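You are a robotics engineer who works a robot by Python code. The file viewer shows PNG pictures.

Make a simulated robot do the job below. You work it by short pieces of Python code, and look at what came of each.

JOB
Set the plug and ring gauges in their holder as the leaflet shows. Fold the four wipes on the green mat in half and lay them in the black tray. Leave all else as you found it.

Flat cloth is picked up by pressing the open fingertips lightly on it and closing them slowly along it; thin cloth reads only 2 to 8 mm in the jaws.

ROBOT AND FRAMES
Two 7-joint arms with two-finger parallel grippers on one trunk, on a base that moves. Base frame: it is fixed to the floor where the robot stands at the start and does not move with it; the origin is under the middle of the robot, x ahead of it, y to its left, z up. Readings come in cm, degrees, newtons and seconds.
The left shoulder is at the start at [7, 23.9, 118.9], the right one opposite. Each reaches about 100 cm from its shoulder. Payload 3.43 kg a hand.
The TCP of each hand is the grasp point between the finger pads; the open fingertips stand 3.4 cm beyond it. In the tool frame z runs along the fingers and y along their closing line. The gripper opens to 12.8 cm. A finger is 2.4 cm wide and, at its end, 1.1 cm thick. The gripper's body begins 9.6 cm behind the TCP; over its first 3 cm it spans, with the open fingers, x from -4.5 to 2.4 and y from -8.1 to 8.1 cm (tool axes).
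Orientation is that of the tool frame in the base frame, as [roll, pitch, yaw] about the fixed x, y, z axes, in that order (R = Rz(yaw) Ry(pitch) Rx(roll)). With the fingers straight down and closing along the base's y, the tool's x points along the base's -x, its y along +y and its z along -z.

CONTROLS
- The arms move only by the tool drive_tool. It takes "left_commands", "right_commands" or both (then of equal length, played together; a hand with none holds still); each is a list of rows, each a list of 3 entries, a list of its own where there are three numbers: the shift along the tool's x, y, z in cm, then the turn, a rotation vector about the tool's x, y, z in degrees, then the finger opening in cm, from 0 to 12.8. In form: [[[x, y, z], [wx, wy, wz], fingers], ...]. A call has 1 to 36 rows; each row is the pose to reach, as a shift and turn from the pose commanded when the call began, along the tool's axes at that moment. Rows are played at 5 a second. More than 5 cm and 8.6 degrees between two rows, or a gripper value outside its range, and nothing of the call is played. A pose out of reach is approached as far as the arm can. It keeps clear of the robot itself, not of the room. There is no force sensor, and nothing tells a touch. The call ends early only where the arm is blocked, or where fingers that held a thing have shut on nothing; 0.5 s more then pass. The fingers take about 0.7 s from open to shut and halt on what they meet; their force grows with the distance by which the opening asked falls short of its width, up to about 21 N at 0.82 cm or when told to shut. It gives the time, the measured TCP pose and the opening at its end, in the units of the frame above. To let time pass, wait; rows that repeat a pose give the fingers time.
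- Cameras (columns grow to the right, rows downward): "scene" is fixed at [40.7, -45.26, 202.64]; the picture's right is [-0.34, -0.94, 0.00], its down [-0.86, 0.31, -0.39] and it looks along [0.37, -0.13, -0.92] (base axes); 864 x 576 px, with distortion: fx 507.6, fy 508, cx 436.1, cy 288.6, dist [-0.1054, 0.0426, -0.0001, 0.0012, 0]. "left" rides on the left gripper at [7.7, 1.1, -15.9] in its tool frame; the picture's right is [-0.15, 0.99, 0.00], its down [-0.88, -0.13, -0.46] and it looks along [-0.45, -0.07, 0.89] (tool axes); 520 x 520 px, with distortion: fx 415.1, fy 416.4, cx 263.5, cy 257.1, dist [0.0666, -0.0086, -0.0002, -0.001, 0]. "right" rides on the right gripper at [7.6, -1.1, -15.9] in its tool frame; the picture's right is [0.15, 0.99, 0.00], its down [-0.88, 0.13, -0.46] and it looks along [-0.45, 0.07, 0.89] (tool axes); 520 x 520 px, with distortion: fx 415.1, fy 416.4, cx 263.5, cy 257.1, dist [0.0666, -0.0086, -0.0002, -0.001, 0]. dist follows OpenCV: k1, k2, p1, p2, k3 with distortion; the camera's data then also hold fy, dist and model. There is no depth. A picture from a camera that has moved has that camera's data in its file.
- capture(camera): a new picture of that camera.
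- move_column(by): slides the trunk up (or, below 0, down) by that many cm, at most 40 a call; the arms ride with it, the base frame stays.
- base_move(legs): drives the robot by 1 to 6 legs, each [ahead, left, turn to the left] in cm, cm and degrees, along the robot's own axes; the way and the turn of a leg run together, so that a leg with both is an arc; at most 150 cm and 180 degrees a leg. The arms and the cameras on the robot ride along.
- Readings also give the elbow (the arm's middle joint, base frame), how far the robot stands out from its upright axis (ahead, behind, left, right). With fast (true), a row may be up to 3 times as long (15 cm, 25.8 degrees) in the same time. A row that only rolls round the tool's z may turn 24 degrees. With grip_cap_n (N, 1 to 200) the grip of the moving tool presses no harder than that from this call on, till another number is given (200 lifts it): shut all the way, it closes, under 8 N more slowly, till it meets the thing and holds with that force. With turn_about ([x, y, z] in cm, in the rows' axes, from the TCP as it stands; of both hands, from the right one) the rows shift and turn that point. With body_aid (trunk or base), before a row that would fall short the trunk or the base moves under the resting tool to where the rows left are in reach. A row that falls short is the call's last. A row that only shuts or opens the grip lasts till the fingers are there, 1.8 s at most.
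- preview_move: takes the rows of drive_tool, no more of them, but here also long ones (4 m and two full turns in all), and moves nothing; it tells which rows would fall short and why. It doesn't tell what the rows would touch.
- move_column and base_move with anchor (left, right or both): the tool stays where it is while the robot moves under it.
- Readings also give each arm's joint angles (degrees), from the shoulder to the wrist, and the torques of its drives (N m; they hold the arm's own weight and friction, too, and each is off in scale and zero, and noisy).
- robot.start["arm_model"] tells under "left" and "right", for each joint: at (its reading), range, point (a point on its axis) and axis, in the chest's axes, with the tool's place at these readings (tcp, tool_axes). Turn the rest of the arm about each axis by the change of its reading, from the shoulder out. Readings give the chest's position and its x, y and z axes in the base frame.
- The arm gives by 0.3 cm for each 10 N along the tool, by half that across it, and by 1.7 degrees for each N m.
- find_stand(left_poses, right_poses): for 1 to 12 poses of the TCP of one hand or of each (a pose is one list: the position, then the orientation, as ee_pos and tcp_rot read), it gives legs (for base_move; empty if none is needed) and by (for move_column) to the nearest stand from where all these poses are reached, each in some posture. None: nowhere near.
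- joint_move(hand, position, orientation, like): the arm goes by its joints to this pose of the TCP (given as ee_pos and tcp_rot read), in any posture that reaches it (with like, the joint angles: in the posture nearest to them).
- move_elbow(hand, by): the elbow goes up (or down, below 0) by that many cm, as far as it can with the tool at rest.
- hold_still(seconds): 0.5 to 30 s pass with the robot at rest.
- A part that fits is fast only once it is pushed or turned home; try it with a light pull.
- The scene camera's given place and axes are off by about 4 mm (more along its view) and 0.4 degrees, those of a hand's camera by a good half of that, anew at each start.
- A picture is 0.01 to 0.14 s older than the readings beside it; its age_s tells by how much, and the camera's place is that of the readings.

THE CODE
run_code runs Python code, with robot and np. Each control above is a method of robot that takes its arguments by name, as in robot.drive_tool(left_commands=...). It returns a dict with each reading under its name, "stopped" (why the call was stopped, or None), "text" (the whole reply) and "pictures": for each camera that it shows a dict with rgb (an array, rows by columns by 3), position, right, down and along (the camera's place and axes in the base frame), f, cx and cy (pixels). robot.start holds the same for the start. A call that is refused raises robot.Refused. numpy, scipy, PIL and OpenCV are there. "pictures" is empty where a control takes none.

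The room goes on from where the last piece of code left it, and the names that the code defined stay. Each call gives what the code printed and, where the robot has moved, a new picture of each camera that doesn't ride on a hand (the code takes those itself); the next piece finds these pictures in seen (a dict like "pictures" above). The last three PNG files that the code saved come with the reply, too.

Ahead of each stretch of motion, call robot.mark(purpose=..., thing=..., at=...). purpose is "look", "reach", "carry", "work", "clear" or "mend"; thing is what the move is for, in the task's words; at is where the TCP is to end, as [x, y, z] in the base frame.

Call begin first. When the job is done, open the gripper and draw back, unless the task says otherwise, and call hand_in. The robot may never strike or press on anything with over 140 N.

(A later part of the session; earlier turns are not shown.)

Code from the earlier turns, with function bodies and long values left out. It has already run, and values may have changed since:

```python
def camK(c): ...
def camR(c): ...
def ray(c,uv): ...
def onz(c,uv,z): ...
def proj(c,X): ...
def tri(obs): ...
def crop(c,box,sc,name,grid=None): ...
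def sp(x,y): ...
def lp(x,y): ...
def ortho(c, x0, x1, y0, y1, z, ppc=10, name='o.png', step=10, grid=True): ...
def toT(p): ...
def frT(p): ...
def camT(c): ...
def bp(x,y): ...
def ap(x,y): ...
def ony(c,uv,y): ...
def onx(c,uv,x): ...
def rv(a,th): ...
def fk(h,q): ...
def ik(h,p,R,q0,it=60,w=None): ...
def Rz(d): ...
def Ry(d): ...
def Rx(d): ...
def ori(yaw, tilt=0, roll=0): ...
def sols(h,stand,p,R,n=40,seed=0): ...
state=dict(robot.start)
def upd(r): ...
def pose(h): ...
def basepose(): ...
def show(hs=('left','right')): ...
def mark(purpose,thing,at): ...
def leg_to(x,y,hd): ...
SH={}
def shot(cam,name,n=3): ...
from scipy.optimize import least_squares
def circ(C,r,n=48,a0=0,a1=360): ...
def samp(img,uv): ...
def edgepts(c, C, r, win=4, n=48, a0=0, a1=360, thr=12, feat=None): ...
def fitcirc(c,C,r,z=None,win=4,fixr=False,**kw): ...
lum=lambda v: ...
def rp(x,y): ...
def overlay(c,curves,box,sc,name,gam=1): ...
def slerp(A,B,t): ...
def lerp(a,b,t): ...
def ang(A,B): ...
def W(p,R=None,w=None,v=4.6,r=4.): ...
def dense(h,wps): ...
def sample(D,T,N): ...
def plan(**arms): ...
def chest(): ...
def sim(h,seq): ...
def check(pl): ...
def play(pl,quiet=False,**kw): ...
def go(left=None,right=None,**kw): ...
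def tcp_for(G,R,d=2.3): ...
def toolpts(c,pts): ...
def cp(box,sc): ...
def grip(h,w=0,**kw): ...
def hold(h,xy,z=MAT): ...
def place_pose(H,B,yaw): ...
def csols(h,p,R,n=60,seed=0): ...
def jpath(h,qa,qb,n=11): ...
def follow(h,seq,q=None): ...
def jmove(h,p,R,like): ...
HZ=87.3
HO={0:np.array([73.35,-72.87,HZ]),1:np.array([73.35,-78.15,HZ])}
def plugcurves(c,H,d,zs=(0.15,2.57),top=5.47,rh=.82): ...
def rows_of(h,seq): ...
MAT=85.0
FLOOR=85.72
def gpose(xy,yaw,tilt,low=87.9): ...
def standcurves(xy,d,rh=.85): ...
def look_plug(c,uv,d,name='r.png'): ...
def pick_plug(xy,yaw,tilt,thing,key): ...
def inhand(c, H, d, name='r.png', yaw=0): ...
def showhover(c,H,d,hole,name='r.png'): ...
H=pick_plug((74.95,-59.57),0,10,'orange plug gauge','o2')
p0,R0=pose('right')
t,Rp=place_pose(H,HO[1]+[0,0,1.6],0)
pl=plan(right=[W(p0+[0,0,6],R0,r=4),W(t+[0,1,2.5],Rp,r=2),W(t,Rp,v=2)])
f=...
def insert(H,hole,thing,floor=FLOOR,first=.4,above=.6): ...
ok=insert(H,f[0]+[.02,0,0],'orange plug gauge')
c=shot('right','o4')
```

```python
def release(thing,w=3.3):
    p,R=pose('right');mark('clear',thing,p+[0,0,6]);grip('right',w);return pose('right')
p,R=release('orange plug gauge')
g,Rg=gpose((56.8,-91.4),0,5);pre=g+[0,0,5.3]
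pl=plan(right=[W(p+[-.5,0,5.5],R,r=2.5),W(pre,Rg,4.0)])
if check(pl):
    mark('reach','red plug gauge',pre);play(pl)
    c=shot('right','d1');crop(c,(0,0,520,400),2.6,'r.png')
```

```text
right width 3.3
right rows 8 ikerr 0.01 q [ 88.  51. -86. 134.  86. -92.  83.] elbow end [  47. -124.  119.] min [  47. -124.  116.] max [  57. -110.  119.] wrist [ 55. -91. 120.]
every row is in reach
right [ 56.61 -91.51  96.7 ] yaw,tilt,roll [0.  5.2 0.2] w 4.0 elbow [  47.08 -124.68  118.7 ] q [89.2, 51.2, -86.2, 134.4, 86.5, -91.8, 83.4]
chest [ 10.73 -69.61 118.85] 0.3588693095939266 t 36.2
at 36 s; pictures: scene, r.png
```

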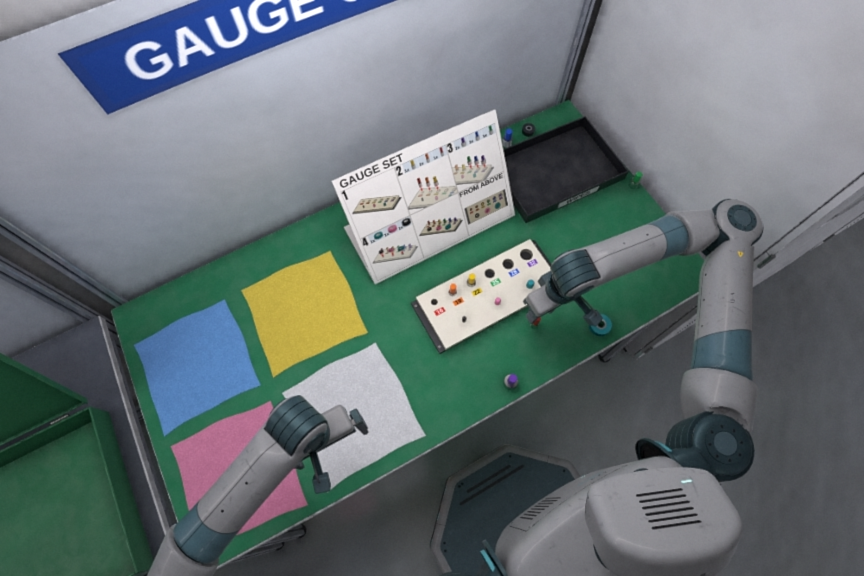

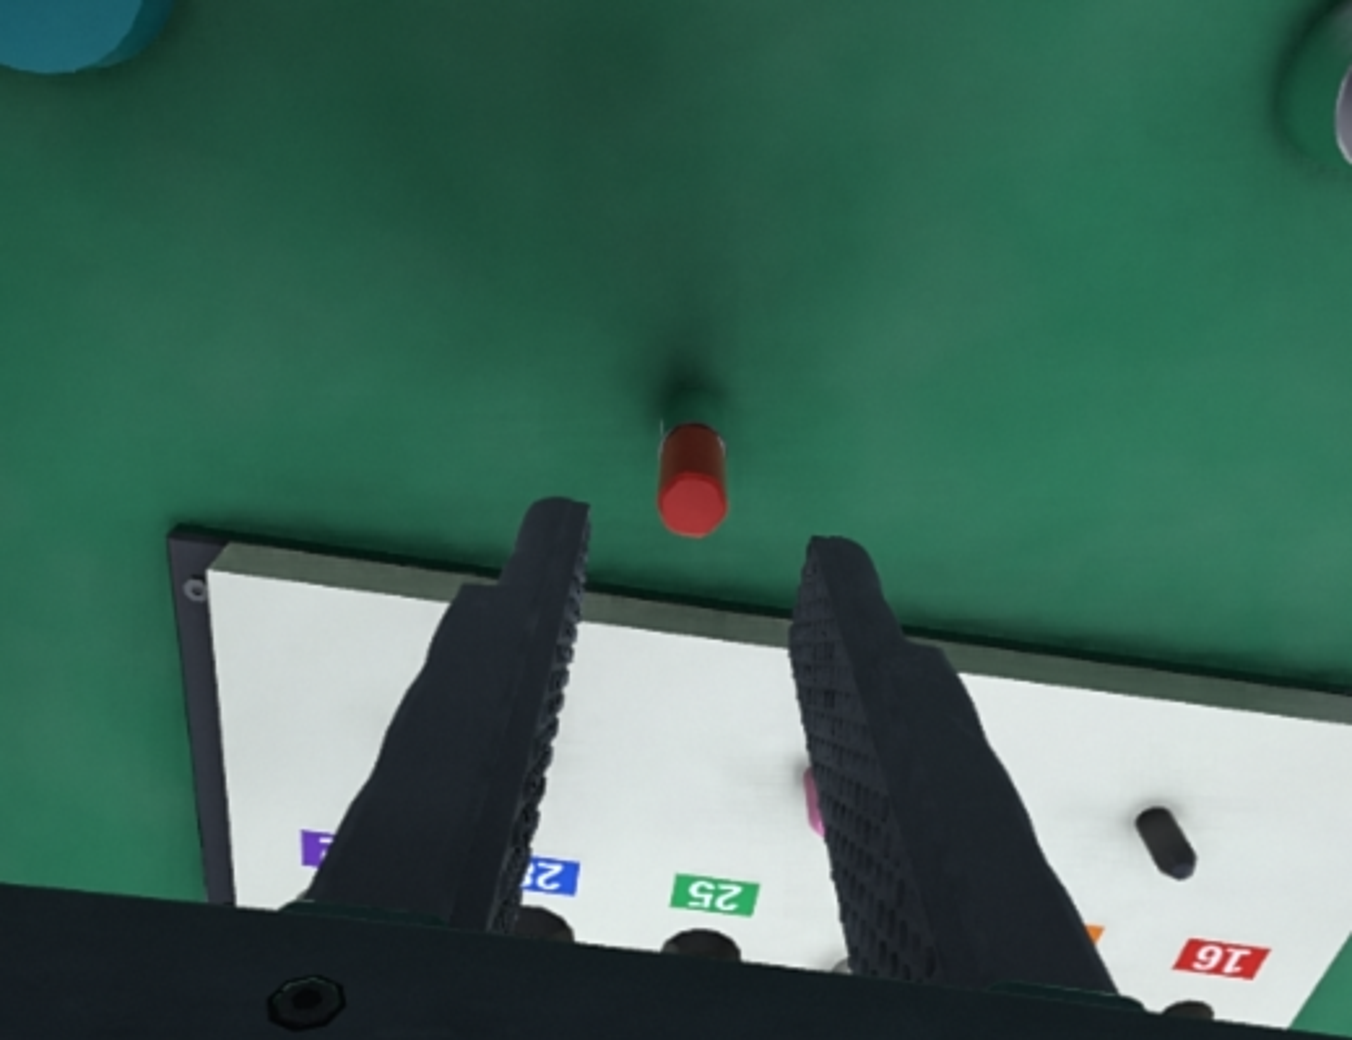

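```python
c=SH['d1'];xy=look_plug(c,(692/2.6-.5,505.5/2.6-.5),1.6,'l.png')
H=pick_plug(xy,0,5,'red plug gauge','d2')
p0,R0=pose('right')
HO[0]=np.array([73.53,-72.68,HZ])
t,Rp=place_pose(H,HO[0]+[0,0,1.6],0)
pl=plan(right=[W(p0+[0,0,7.5],R0,r=3),W(t+[-1,0,3.6],Rp,r=2),W(t,Rp,v=2)])
if check(pl):
    mark('carry','red plug gauge',t);play(pl)
    c=shot('right','d3');H['b']=inhand(c,H,1.6)
    f=fitcirc(c,HO[0],.88,feat=lum,a0=75,a1=285,fixr=True);print(f)
    showhover(c,H,1.6,f[0])
```

```text
[ 56.75 -91.46  90.5 ]
right width 1.39
right [ 56.56 -91.4   91.33] yaw,tilt,roll [0.  4.9 0.1] w 1.39 elbow [  47.09 -124.59  115.5 ] q [83.3, 50.9, -89.1, 133.9, 78.9, -89.2, 83.5]
chest [ 10.74 -69.61 118.85] 0.3588693095939266 t 38.5
right rows 10 ikerr 0.02 q [ 88.  19. -88.  93.  84. -90.  74.] elbow end [  59. -104.  118.] min [  47. -124.  116.] max [  59. -104.  120.] wrist [ 71. -73. 119.]
every row is in reach
right [ 73.32 -72.57  95.17] yaw,tilt,roll [0.  4.9 0. ] w 1.39 elbow [  59.06 -104.39  118.  ] q [88.6, 19.4, -87.8, 94.2, 83.8, -90.4, 75.1]
chest [ 10.82 -69.5  118.86] 0.3588693095939266 t 41.5
rim (array([ 56.81, -91.29,  85.  ]), 0.8, 48, 0.005231203962110853) was [ 56.75 -91.46  85.  ]
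(array([ 73.54, -72.73,  87.3 ]), 0.88, 44, 0.00471606262904839)
end [ 73.57 -72.47  88.84] hole [ 73.54 -72.73  87.3 ]
at 42 s; pictures: scene, l.png, r.png
```

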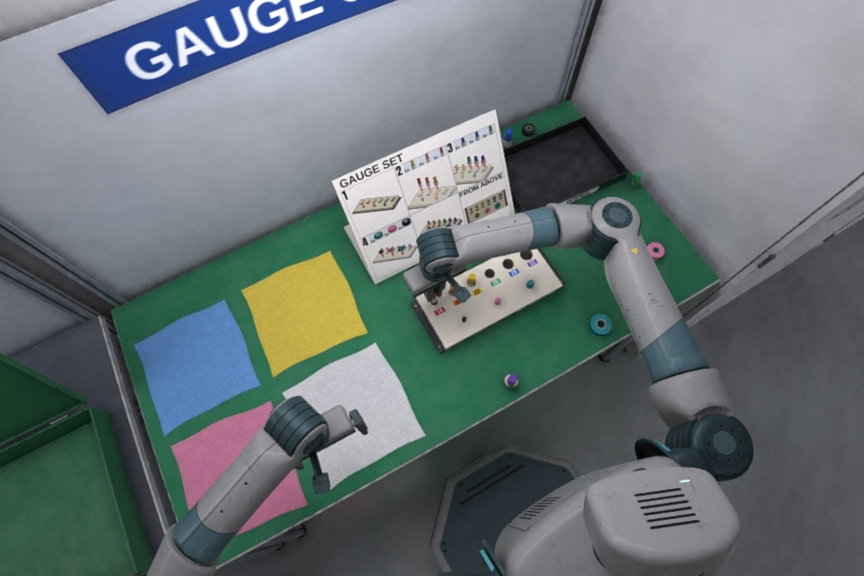

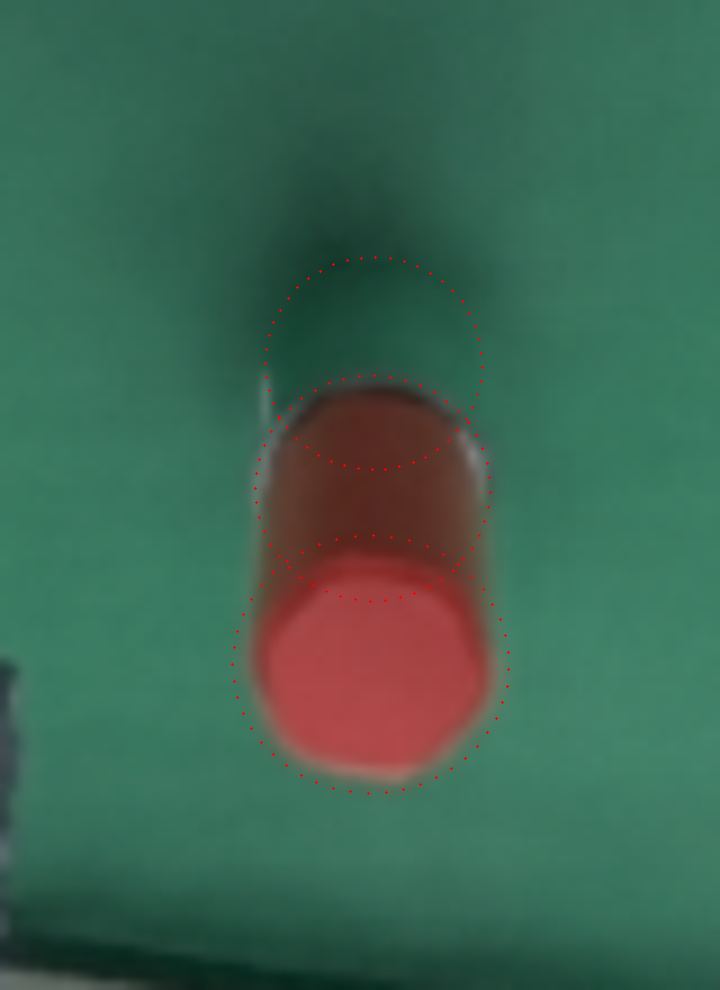

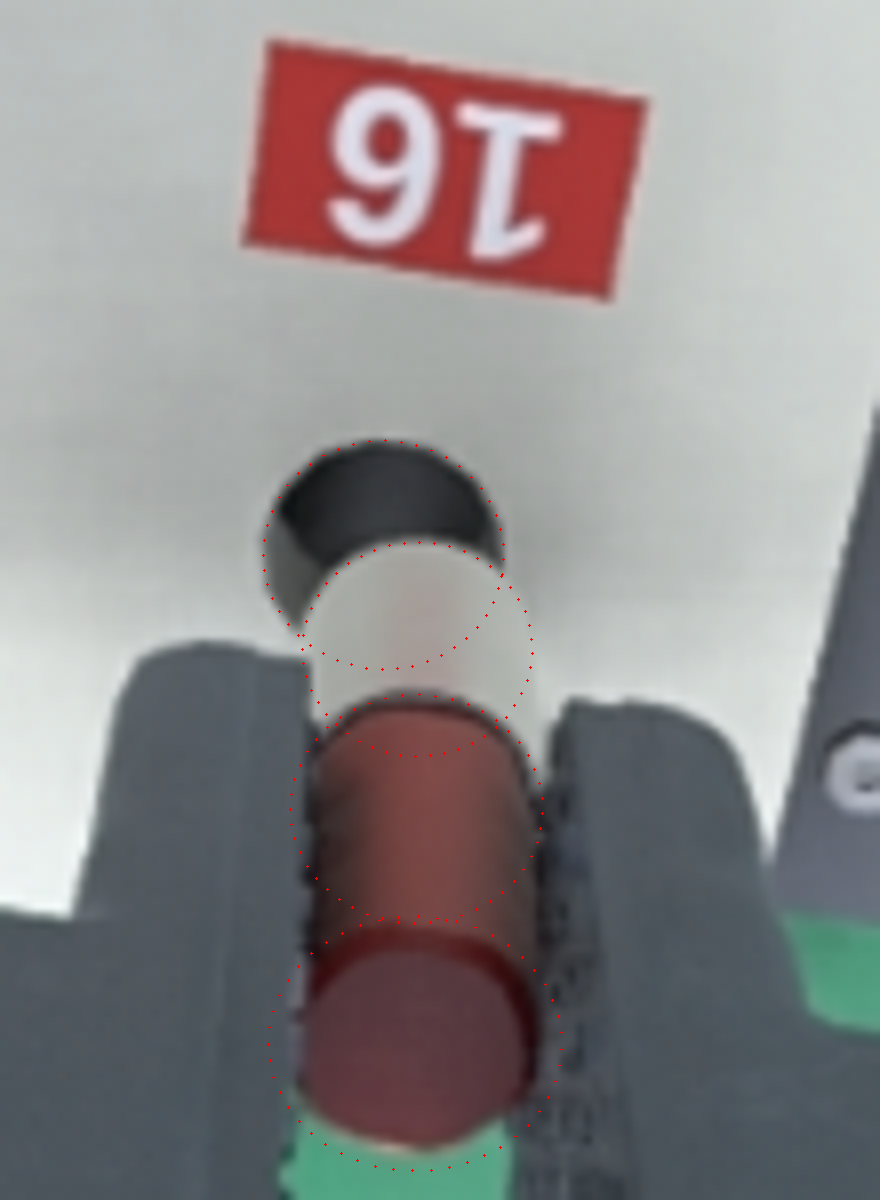

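```python
ok=insert(H,f[0]+[.02,0,0],'red plug gauge');print(ok)
if ok:
    p,R=release('red plug gauge')
    g,Rg=gpose((47.6,-78.6),0,0);pre=g+[0,0,5.3]
    pl=plan(right=[W(p+[-.3,0,5.5],R,r=2.5),W(pre,Rg,4.6)])
    if check(pl):
        mark('reach','purple plug gauge',pre);play(pl)
        c=shot('right','p1');crop(c,(0,0,520,400),2.6,'r.png')
```

```text
end [ 73.57 -72.79  86.92] lag 0.019815882401744034 [29.07, 0.13, 9.54, 0.4, -0.04, 0.12, 0.03]
end [ 73.51 -72.75  85.75] [26.74, -0.47, 7.75, -0.07, 0.0, 0.21, 0.03]
True
right width 3.3
right rows 9 ikerr 0.01 q [ 88.  29. -85. 140.  92. -94. 111.] elbow end [  57. -111.  118.] min [  57. -111.  116.] max [  59. -104.  119.] wrist [ 48. -79. 120.]
every row is in reach
right [ 47.57 -78.69  96.6 ] yaw,tilt,roll [-0.1  0.5  0.1] w 4.39 elbow [  56.68 -111.21  118.6 ] q [89.2, 28.9, -86.1, 140.8, 91.6, -93.0, 112.3]
chest [ 10.75 -69.53 118.9 ] 0.35321445209500335 t 46.6
at 47 s; pictures: scene, r.png
```

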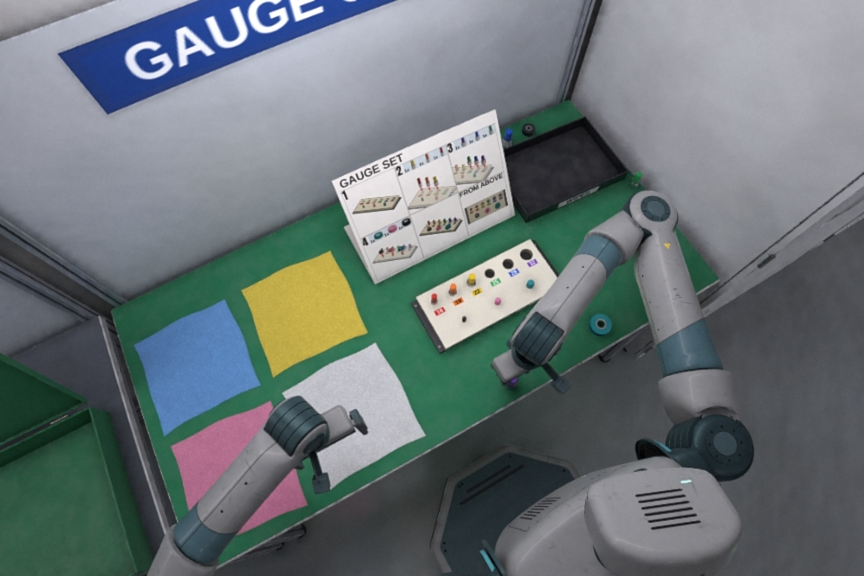

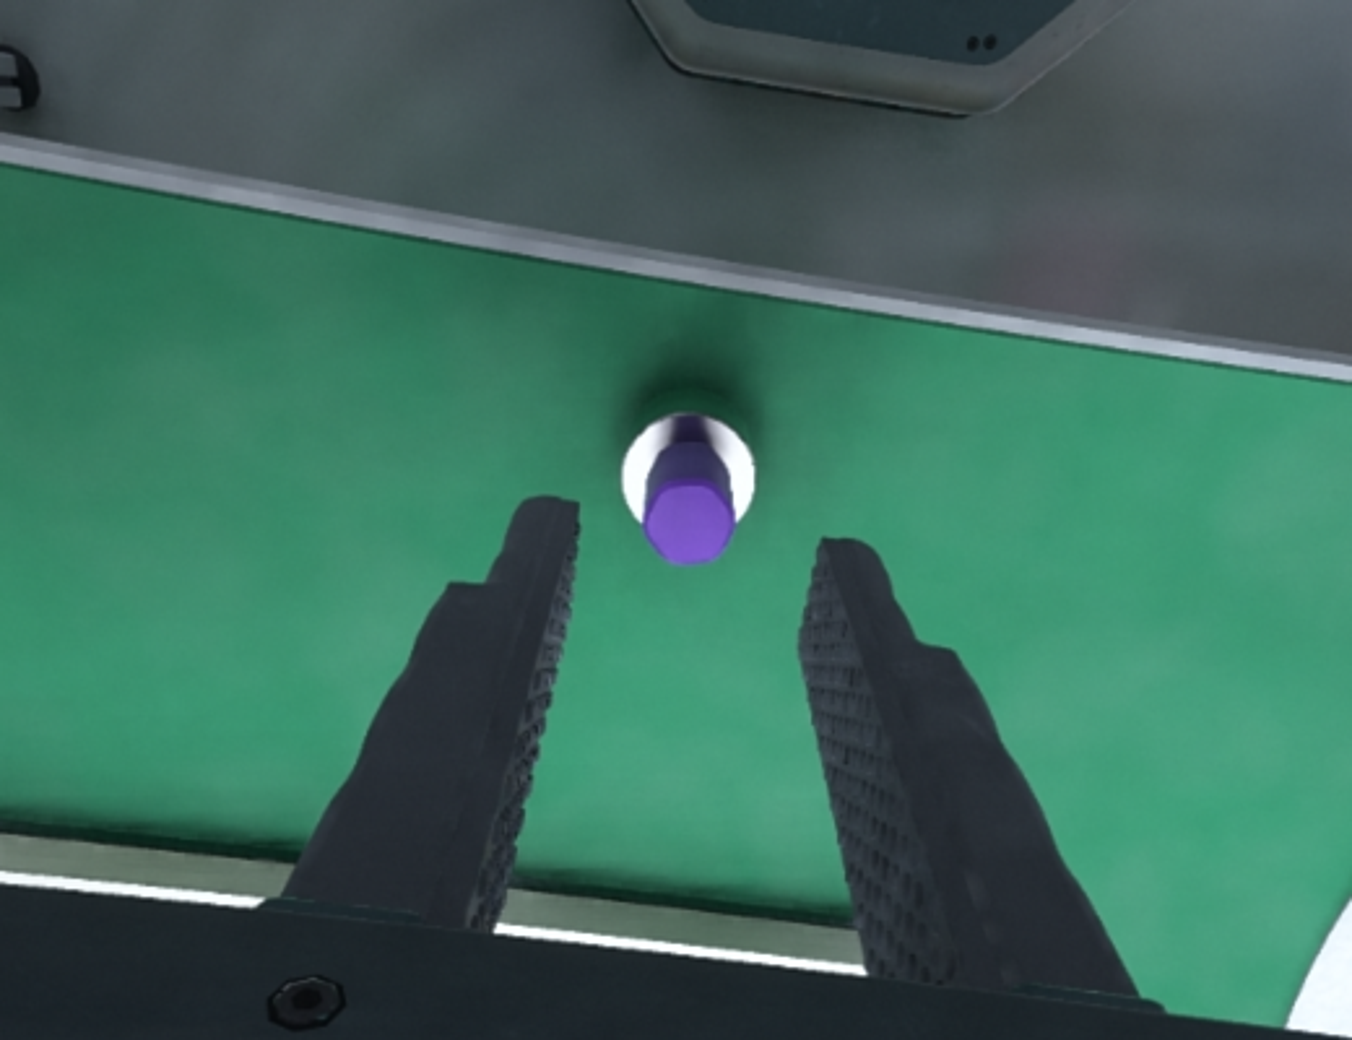

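```python
c=SH['p1'];xy=look_plug(c,(689/2.6-.5,524/2.6-.5),3.2,'l.png')
print(fitcirc(c,(xy[0],xy[1],87.5),1.6,feat=lambda v:-v[:,0]))
H=pick_plug(xy+[0,-.1],0,0,'purple plug gauge','p2');H['b']=hold('right',xy,MAT)['b']
p0,R0=pose('right')
HO[5]=np.array([73.40,-99.92,HZ])
t,Rp=place_pose(H,HO[5]+[0,0,2.2],0)
pl=plan(right=[W(p0+[0,0,7],R0,r=3),W(t+[-1,0,2.6],Rp,r=2),W(t,Rp,v=2)])
if check(pl):
    mark('carry','purple plug gauge',t);play(pl)
    c=shot('right','p3');H['b']=inhand(c,H,3.2)
    f=fitcirc(c,HO[5],1.686,feat=lum,a0=100,a1=260,fixr=True);print(f,fitcirc(c,HO[4],1.487,feat=lum),fitcirc(c,HO[3],1.335,feat=lum))
    showhover(c,H,3.2,f[0])
```

```text
[ 47.6  -78.66  90.5 ]
(array([ 47.6 , -78.66,  87.5 ]), np.float64(1.581403516295301), 33, 0.006093191236057449)
right width 1.92
right [ 47.56 -78.74  91.27] yaw,tilt,roll [ 0.5 -0.5 -0.3] w 1.92 elbow [  56.35 -111.36  114.3 ] q [83.3, 29.2, -90.8, 139.8, 83.5, -92.0, 110.4]
chest [ 10.76 -69.53 118.9 ] 0.3588693095939266 t 48.5
right rows 12 ikerr 0.02 q [ 87.  48. -85.  96.  89. -93.  48.] elbow end [  49. -123.  118.] min [  48. -123.  115.] max [  56. -111.  120.] wrist [  74. -100.  119.]
every row is in reach
right [  73.27 -100.15   95.68] yaw,tilt,roll [ 0.  -0.5 -0.2] w 1.92 elbow [  48.51 -123.29  118.  ] q [88.0, 48.5, -85.9, 97.2, 89.1, -93.1, 48.9]
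chest [ 10.8  -69.63 118.79] 0.3588693095939266 t 52.3
rim (array([ 47.59, -78.64,  85.  ]), 1.6, 47, 0.007722507624170261) was [ 47.6  -78.66  85.  ]
(array([ 73.43, -99.72,  87.3 ]), 1.686, 44, 0.010123700378480205) (array([ 73.46, -94.1 ,  87.3 ]), np.float64(1.487083040363737), 48, 0.008124392133598501) (array([ 73.49, -88.58,  87.3 ]), np.float64(1.334900720554677), 48, 0.008035353851799765)
end [  73.3  -100.05   89.41] hole [ 73.43 -99.72  87.3 ]
at 52 s; pictures: scene, l.png, r.png
```

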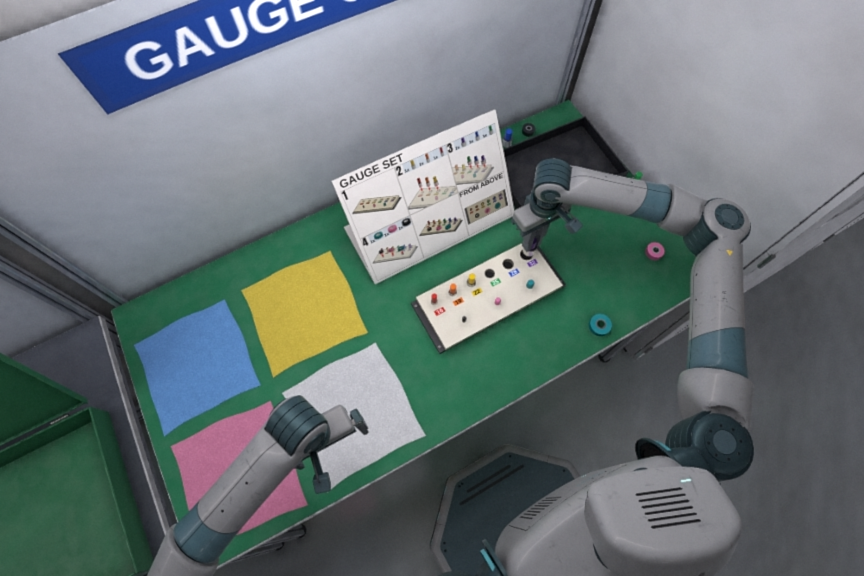

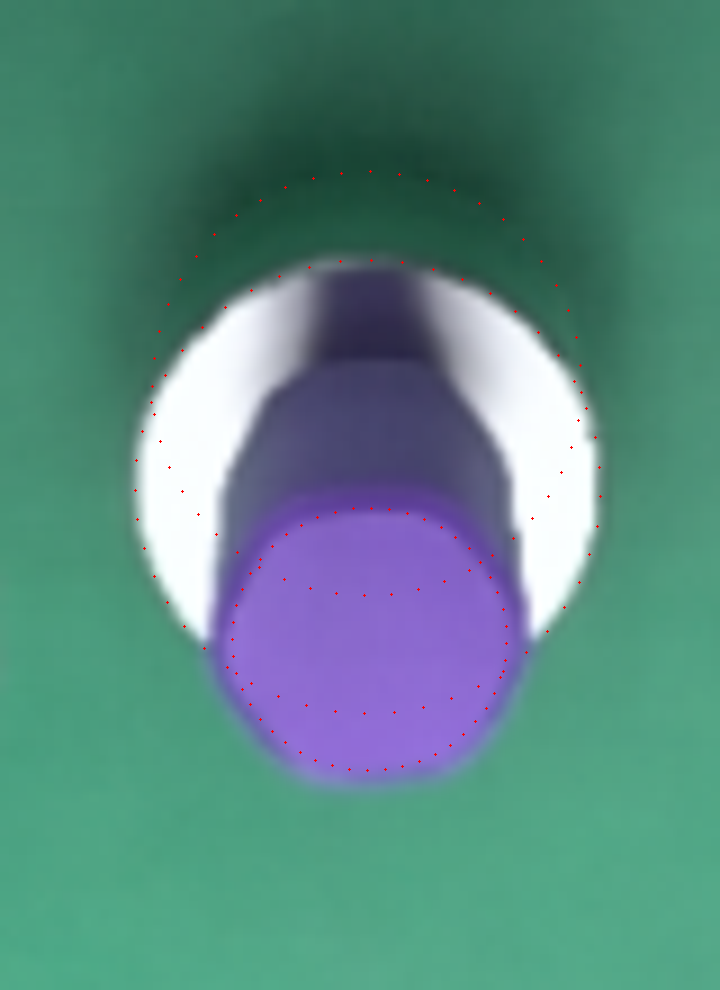

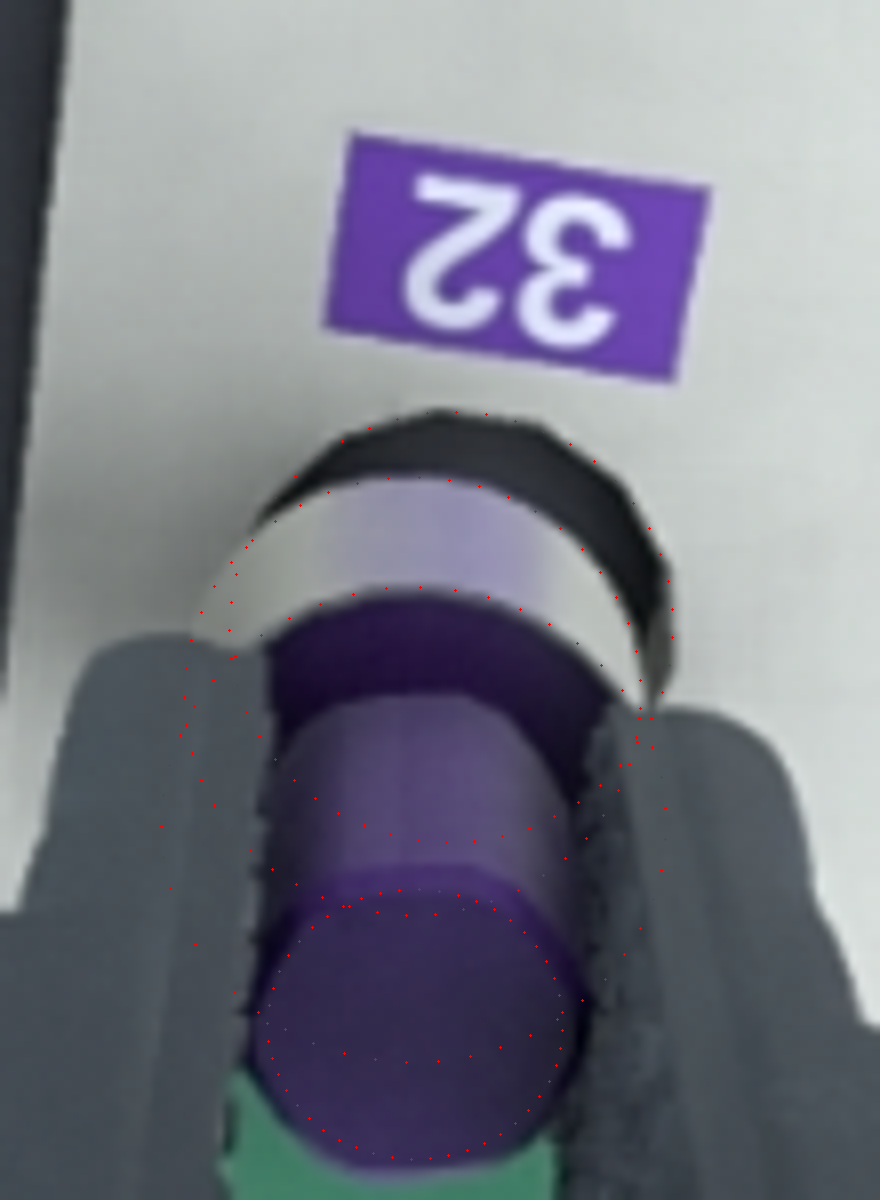

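```python
ok=insert(H,f[0]+[.01,0,0],'purple plug gauge');print(ok)
c=SH['r2'];print('tray corner base',onz(c,(1032/2.2,536/2.2),85),'top',ony(c,(1058/2.2,622/2.2),-138.3),onz(c,(1058/2.2,622/2.2),89))
p,R=pose('right')
g,Rg=gpose((77.65,-139.5),-65,25,88.0);pre=g-5*Rg[:,2]
pl=plan(right=[W(p+[-.3,0,5.5],R,r=2.5),W(pre+[0,5,1],Rg,r=4),W(pre,Rg,3.6),W(g,Rg)]);check(pl);print(pre)
```

```text
end [ 73.45 -99.65  86.93] lag 0.030175622173999272 [26.43, 1.16, 10.28, 0.35, 0.1, 0.07, 0.13]
end [ 73.48 -99.7   85.79] [24.27, 0.45, 8.86, 1.34, 0.31, 0.43, 0.14]
True
tray corner base [  81.13 -138.8    85.  ] top [  80.15 -138.3    89.39] [  80.68 -138.6    89.  ]
right rows 14 ikerr 0.01 q [ 83.  64. -89.  70.  65. -77.  76.] elbow end [  39. -130.  116.] min [  39. -131.  116.] max [  49. -123.  119.] wrist [  73. -130.  113.]
every row is in reach
[  76.33 -136.66   96.12]
at 54 s; pictures: scene
```

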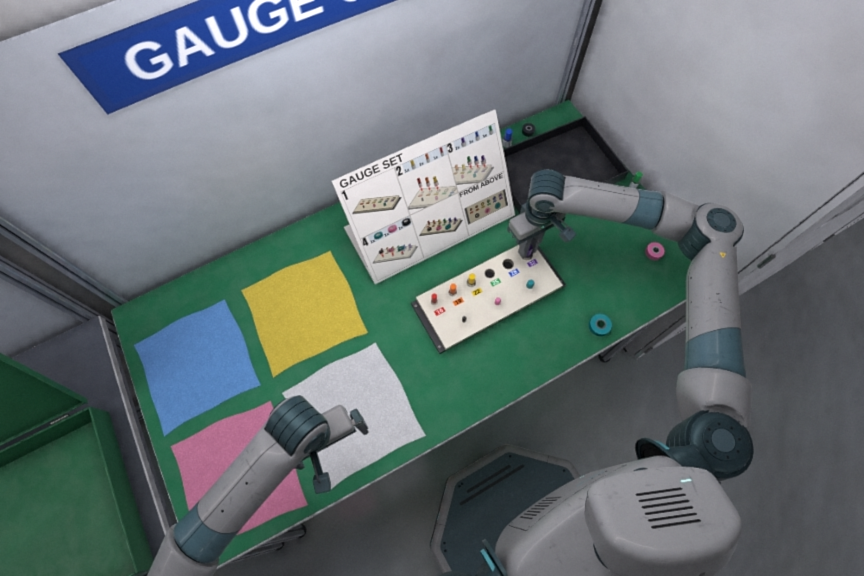

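```python
p,R=release('purple plug gauge',3.5)
pl=plan(right=[W(p+[-.3,0,5.5],R,r=2.5),W(pre+[0,5,1],Rg,r=4),W(pre,Rg,3.2)])
mark('reach','green plug gauge',pre);play(pl)
c=shot('right','g1');crop(c,(0,0,520,400),2.6,'r.png');overlay(c,standcurves((77.65,-139.5),2.5),(220,110,330,240),8,'l.png',.7);
```

```text
right width 3.52
right [  76.37 -136.79   96.1 ] yaw,tilt,roll [-64.9  25.   -0.1] w 3.21 elbow [  38.16 -131.18  118.1 ] q [88.2, 66.0, -88.8, 77.2, 64.9, -83.8, 78.0]
chest [ 10.74 -69.71 118.65] 0.3588693095939266 t 58.3
at 58 s; pictures: scene, r.png, l.png
```

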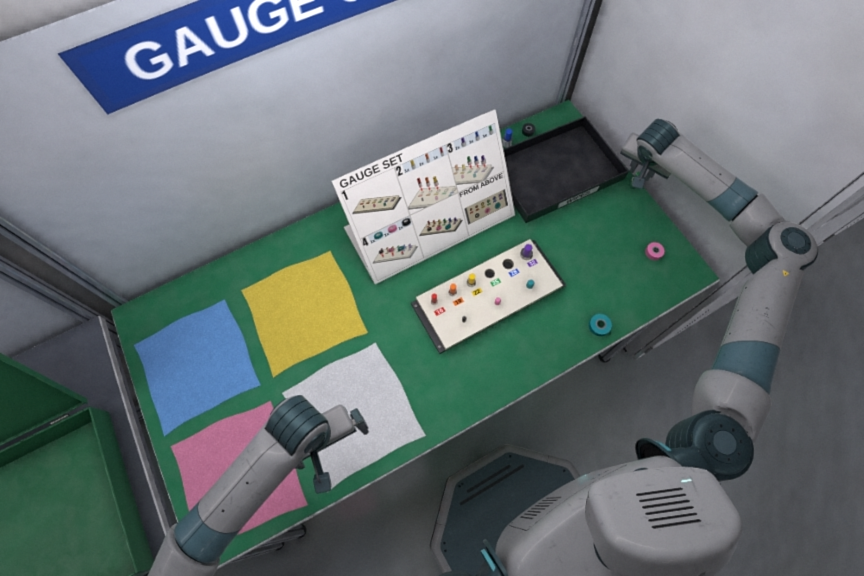

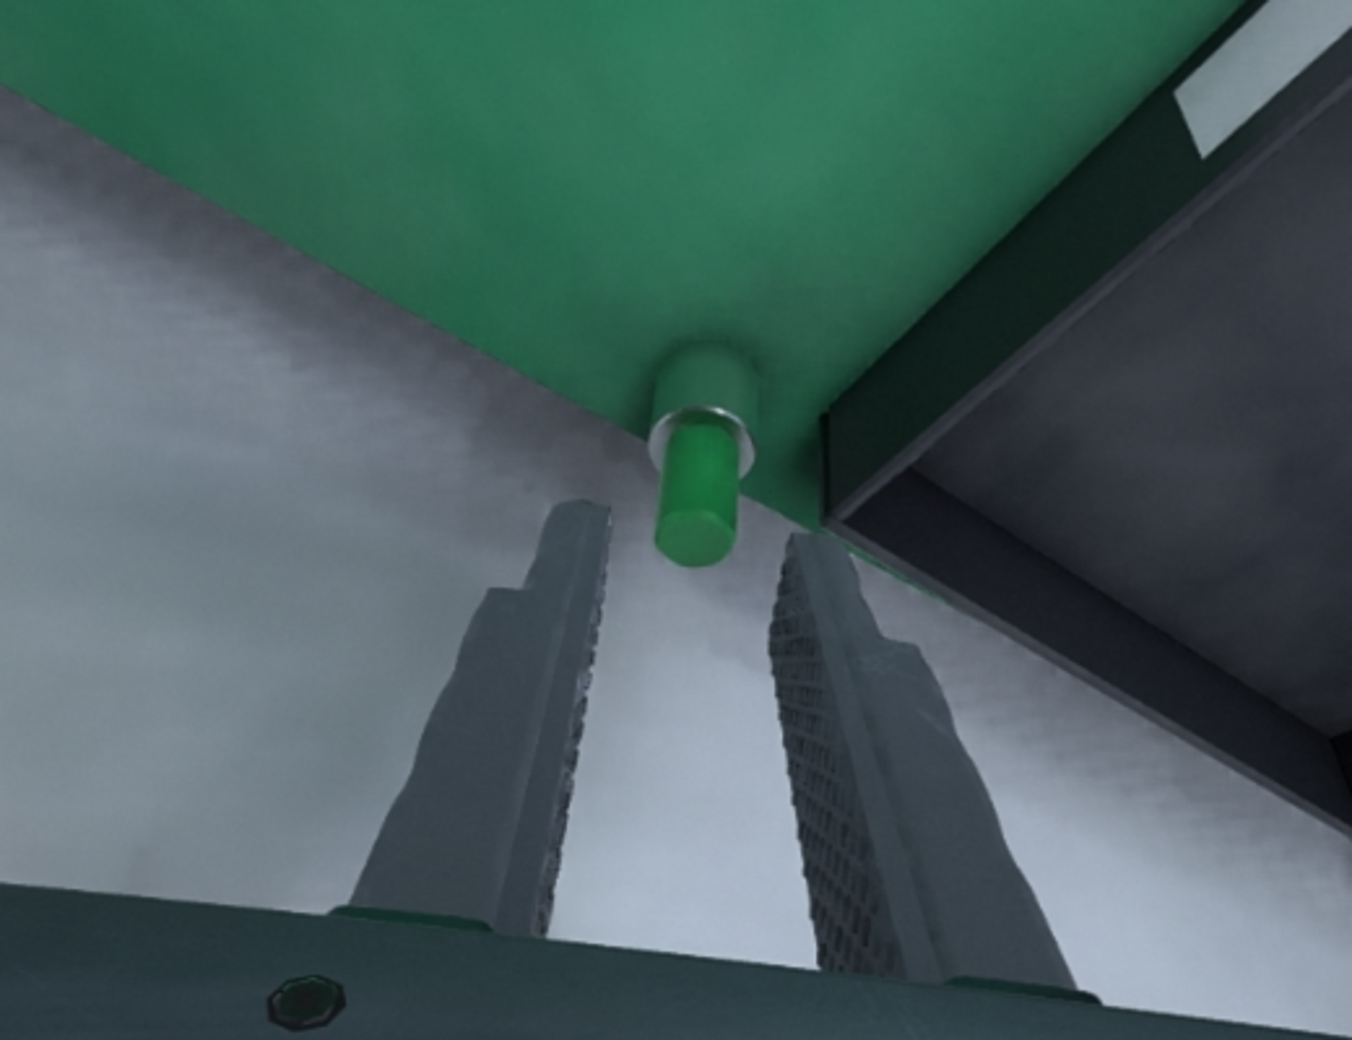

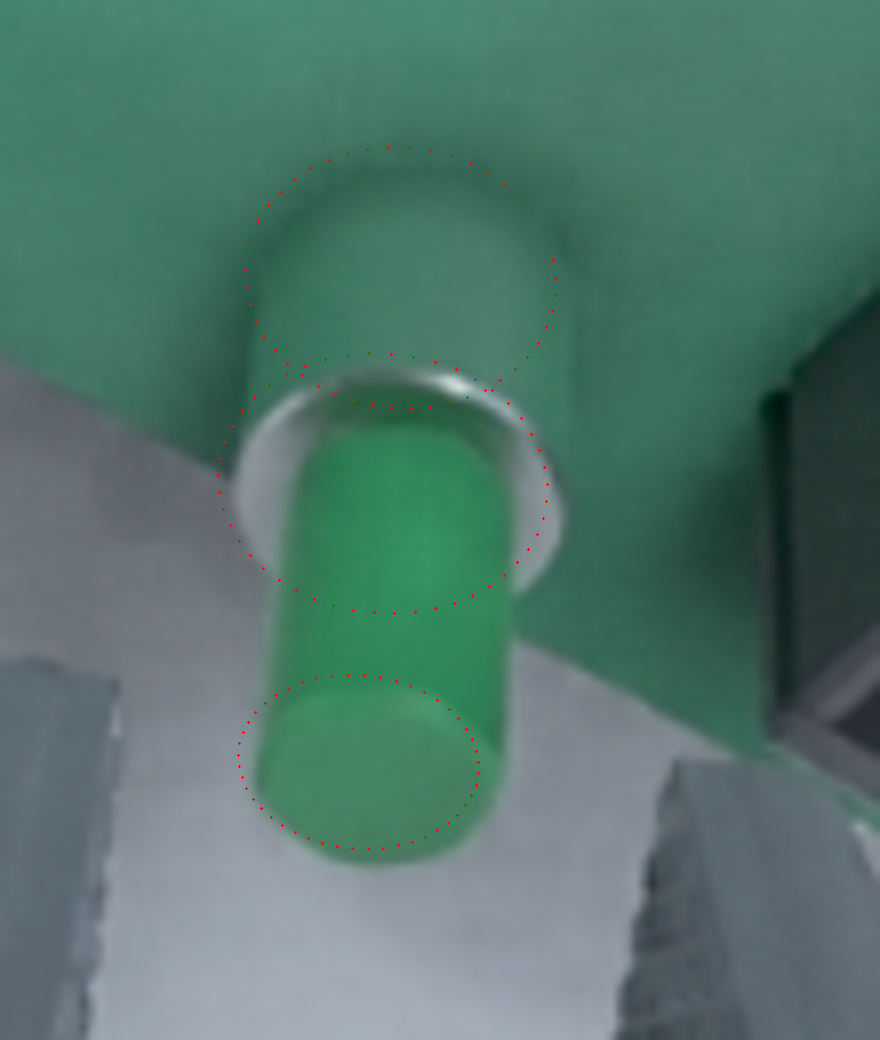

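```python
c=SH['g1'];q=cp((220,110),8)
pts=[q(235,500),q(260,430),q(330,382),q(400,370),q(470,385),q(535,445),q(565,520),q(545,570)]
Wp=np.array([onz(c,p_,87.5)[:2] for p_ in pts]);s=least_squares(lambda x:np.linalg.norm(Wp-x,axis=1)-1.25,[77.8,-139.6]);xy=s.x;print(xy,s.fun)
tc=onz(c,(821/2.6,522/2.6),89);print('tray',onz(c,(822/2.6,416/2.6),85),tc)
g,Rg=gpose(xy-.1*Rg[:2,1],-65,25,88.0);print('tray corner in tool',Rg.T@(tc-g))
assert (Rg.T@(tc-g))[1]>2.9
mark('reach','green plug gauge',g)
go(right=[W(g-3*Rg[:,2],Rg,2.9,v=2,r=1),W(g,Rg,2.9,v=1.6)],quiet=True);grip('right');show(['right'])
H=hold('right',xy,MAT);H['cam']=shot('right','g2',1)
p0,R0=pose('right')
HO[3]=np.array([73.52,-88.7,HZ])
t,Rp=place_pose(H,HO[3]+[0,0,1.6],-5)
pl=plan(right=[W(p0+[-.5,1,8],R0,r=4),W(t+[-1,0,4.5],Rp,r=2),W(t,Rp,v=2)])
if check(pl):
    mark('carry','green plug gauge',t);play(pl)
    c=shot('right','g3');H['b']=inhand(c,H,2.5)
    f=fitcirc(c,HO[3],1.335,feat=lum,a0=75,a1=285,fixr=True);print(f,fitcirc(c,HO[4],1.487,feat=lum))
    showhover(c,H,2.5,f[0])
```

```text
[  77.85 -139.57] [ 0.01 -0.    0.    0.02  0.02 -0.06  0.02  0.03]
tray [  80.83 -138.72   85.  ] [  80.67 -138.63   89.  ]
tray corner in tool [-0.13  3.05  2.92]
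right width 1.72
right [  77.3  -138.64   91.6 ] yaw,tilt,roll [-65.   25.2   0.1] w 1.72 elbow [  38.95 -130.7   116.3 ] q [83.5, 64.5, -88.7, 71.7, 64.2, -77.7, 76.4]
chest [ 10.73 -69.7  118.65] 0.3588693095939266 t 60.1
right rows 16 ikerr 0.01 q [ 87.  43. -89. 119.  63. -86.  82.] elbow end [  51. -120.  117.] min [  38. -131.  117.] max [  51. -120.  119.] wrist [ 62. -88. 117.]
every row is in reach
right [ 72.46 -88.62  95.66] yaw,tilt,roll [-5.  25.1  0.2] w 1.72 elbow [  51.35 -119.99  117.1 ] q [87.0, 42.7, -88.7, 119.4, 62.7, -86.8, 82.6]
chest [ 10.78 -69.57 118.72] 0.3588693095939266 t 63.9
rim (array([  77.84, -139.58,   85.  ]), 1.25, 44, 0.003947649202084791) was [  77.85 -139.57   85.  ]
(array([ 73.51, -88.71,  87.3 ]), 1.335, 48, 0.005762936485698589) (array([ 73.48, -94.24,  87.3 ]), np.float64(1.4923093249280408), 48, 0.008660589756655845)
end [ 73.54 -88.61  89.06] hole [ 73.51 -88.71  87.3 ]
at 64 s; pictures: scene, r.png
```

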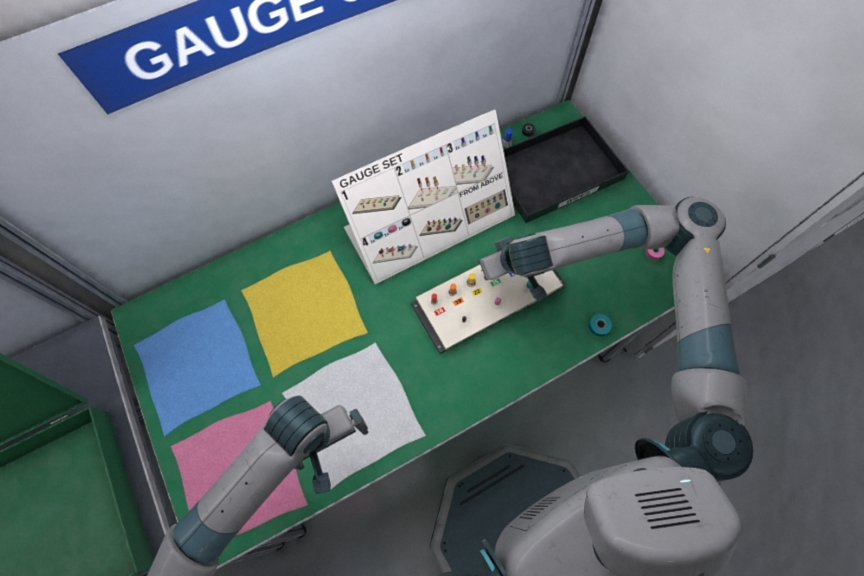

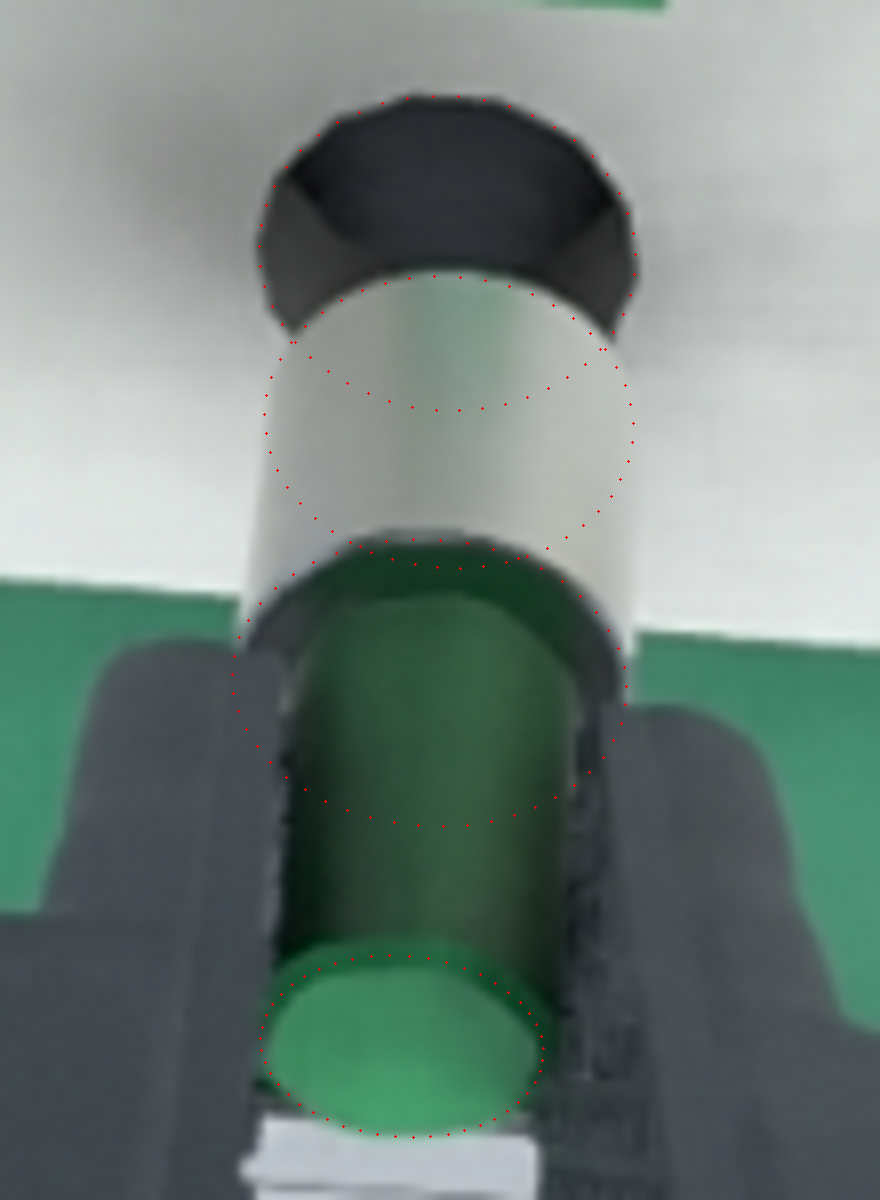

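```python
ok=insert(H,f[0]+[.03,0,0],'green plug gauge');print(ok)
c=shot('scene','s1',1)
for uv in[(500,555),(522,512),(560,487),(590,472)]: print(onz(c,uv,85),onz(c,uv,110))
print(onz(c,(510,447),25),onz(c,(447,482),25))
ortho(c,5,125,-150,-30,85,ppc=8);
```

```text
end [ 73.55 -88.74  86.93] lag 0.028276852939328023 [24.14, 0.29, 9.27, 0.44, -0.51, 0.15, 0.07]
end [ 73.59 -88.79  85.79] [21.9, 0.18, 7.74, 1.24, -0.04, 0.2, 0.1]
True
[ 17.33 -57.59  85.  ] [ 20.71 -56.19 110.  ]
[ 22.34 -66.19  85.  ] [ 24.65 -62.96 110.  ]
[ 22.58 -76.23  85.  ] [ 24.84 -70.87 110.  ]
[ 21.88 -83.84  85.  ] [ 24.29 -76.86 110.  ]
[ 36.44 -81.42  25.  ] [ 36.96 -57.18  25.  ]
at 66 s; pictures: scene, o.png
```

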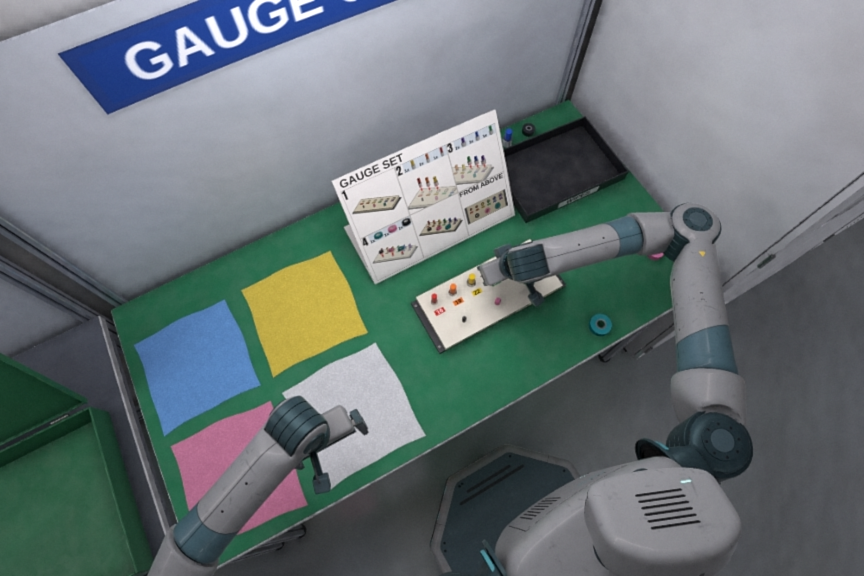

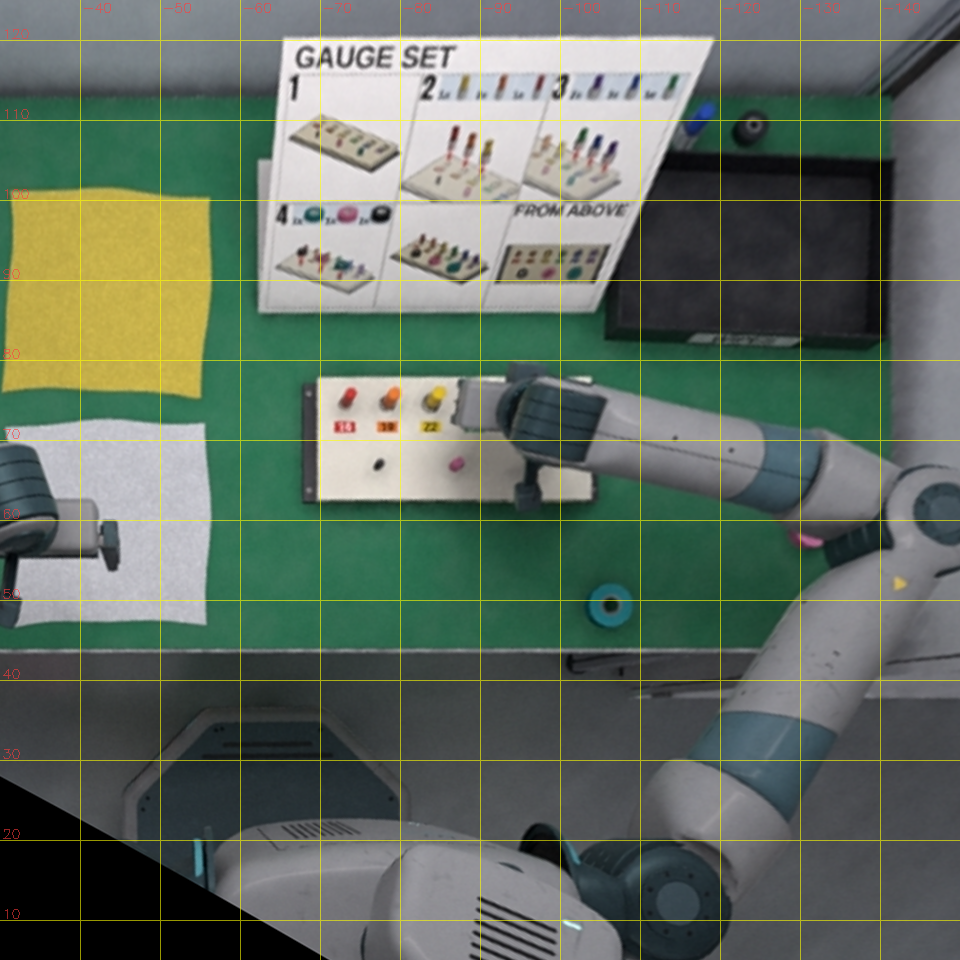

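```python
p,R=release('green plug gauge',3.3)
g,Rg=gpose((107.1,-115.7),15,25,88.0);pre=g-5.5*Rg[:,2]
mark('reach','blue plug gauge',pre)
pl=plan(right=[W(p+[-.8,0,6],R,r=2.5),W((74,-113,99),Rg,3.8)])
if check(pl):
    play(pl)
    upd(robot.base_move(legs=[leg_to(23,-72.5,0)]));show()
    c=shot('right','b0');crop(c,(0,0,520,400),2.6,'r.png')
```

```text
right width 3.32
right rows 9 ikerr 0.01 q [ 88.  71. -85. 106.  81. -70.  22.] elbow end [  35. -132.  119.] min [  35. -132.  115.] max [  51. -120.  119.] wrist [  64. -116.  120.]
every row is in reach
right [  73.97 -113.16   98.92] yaw,tilt,roll [14.5 24.8  0.5] w 3.91 elbow [  34.88 -132.79  118.4 ] q [87.7, 70.8, -84.3, 106.2, 81.4, -70.2, 22.4]
chest [ 10.72 -69.68 118.77] 0.35321445209500335 t 68.9
left [ 64.8  -41.04 104.04] yaw,tilt,roll [-0.5 -0.  -0. ] w 12.8 elbow [ 50.73 -10.88 120.7 ] q [92.9, 65.3, -75.8, 134.9, 102.8, -100.9, 70.5]
right [  86.34 -116.35   98.95] yaw,tilt,roll [14.1 24.8  0.5] w 3.91 elbow [  47.17 -135.73  118.4 ] q [87.7, 70.8, -84.3, 106.3, 81.3, -70.2, 22.5]
chest [ 23.36 -72.5  118.77] -0.006604130047263949 t 71.0
at 71 s; pictures: scene, r.png
```

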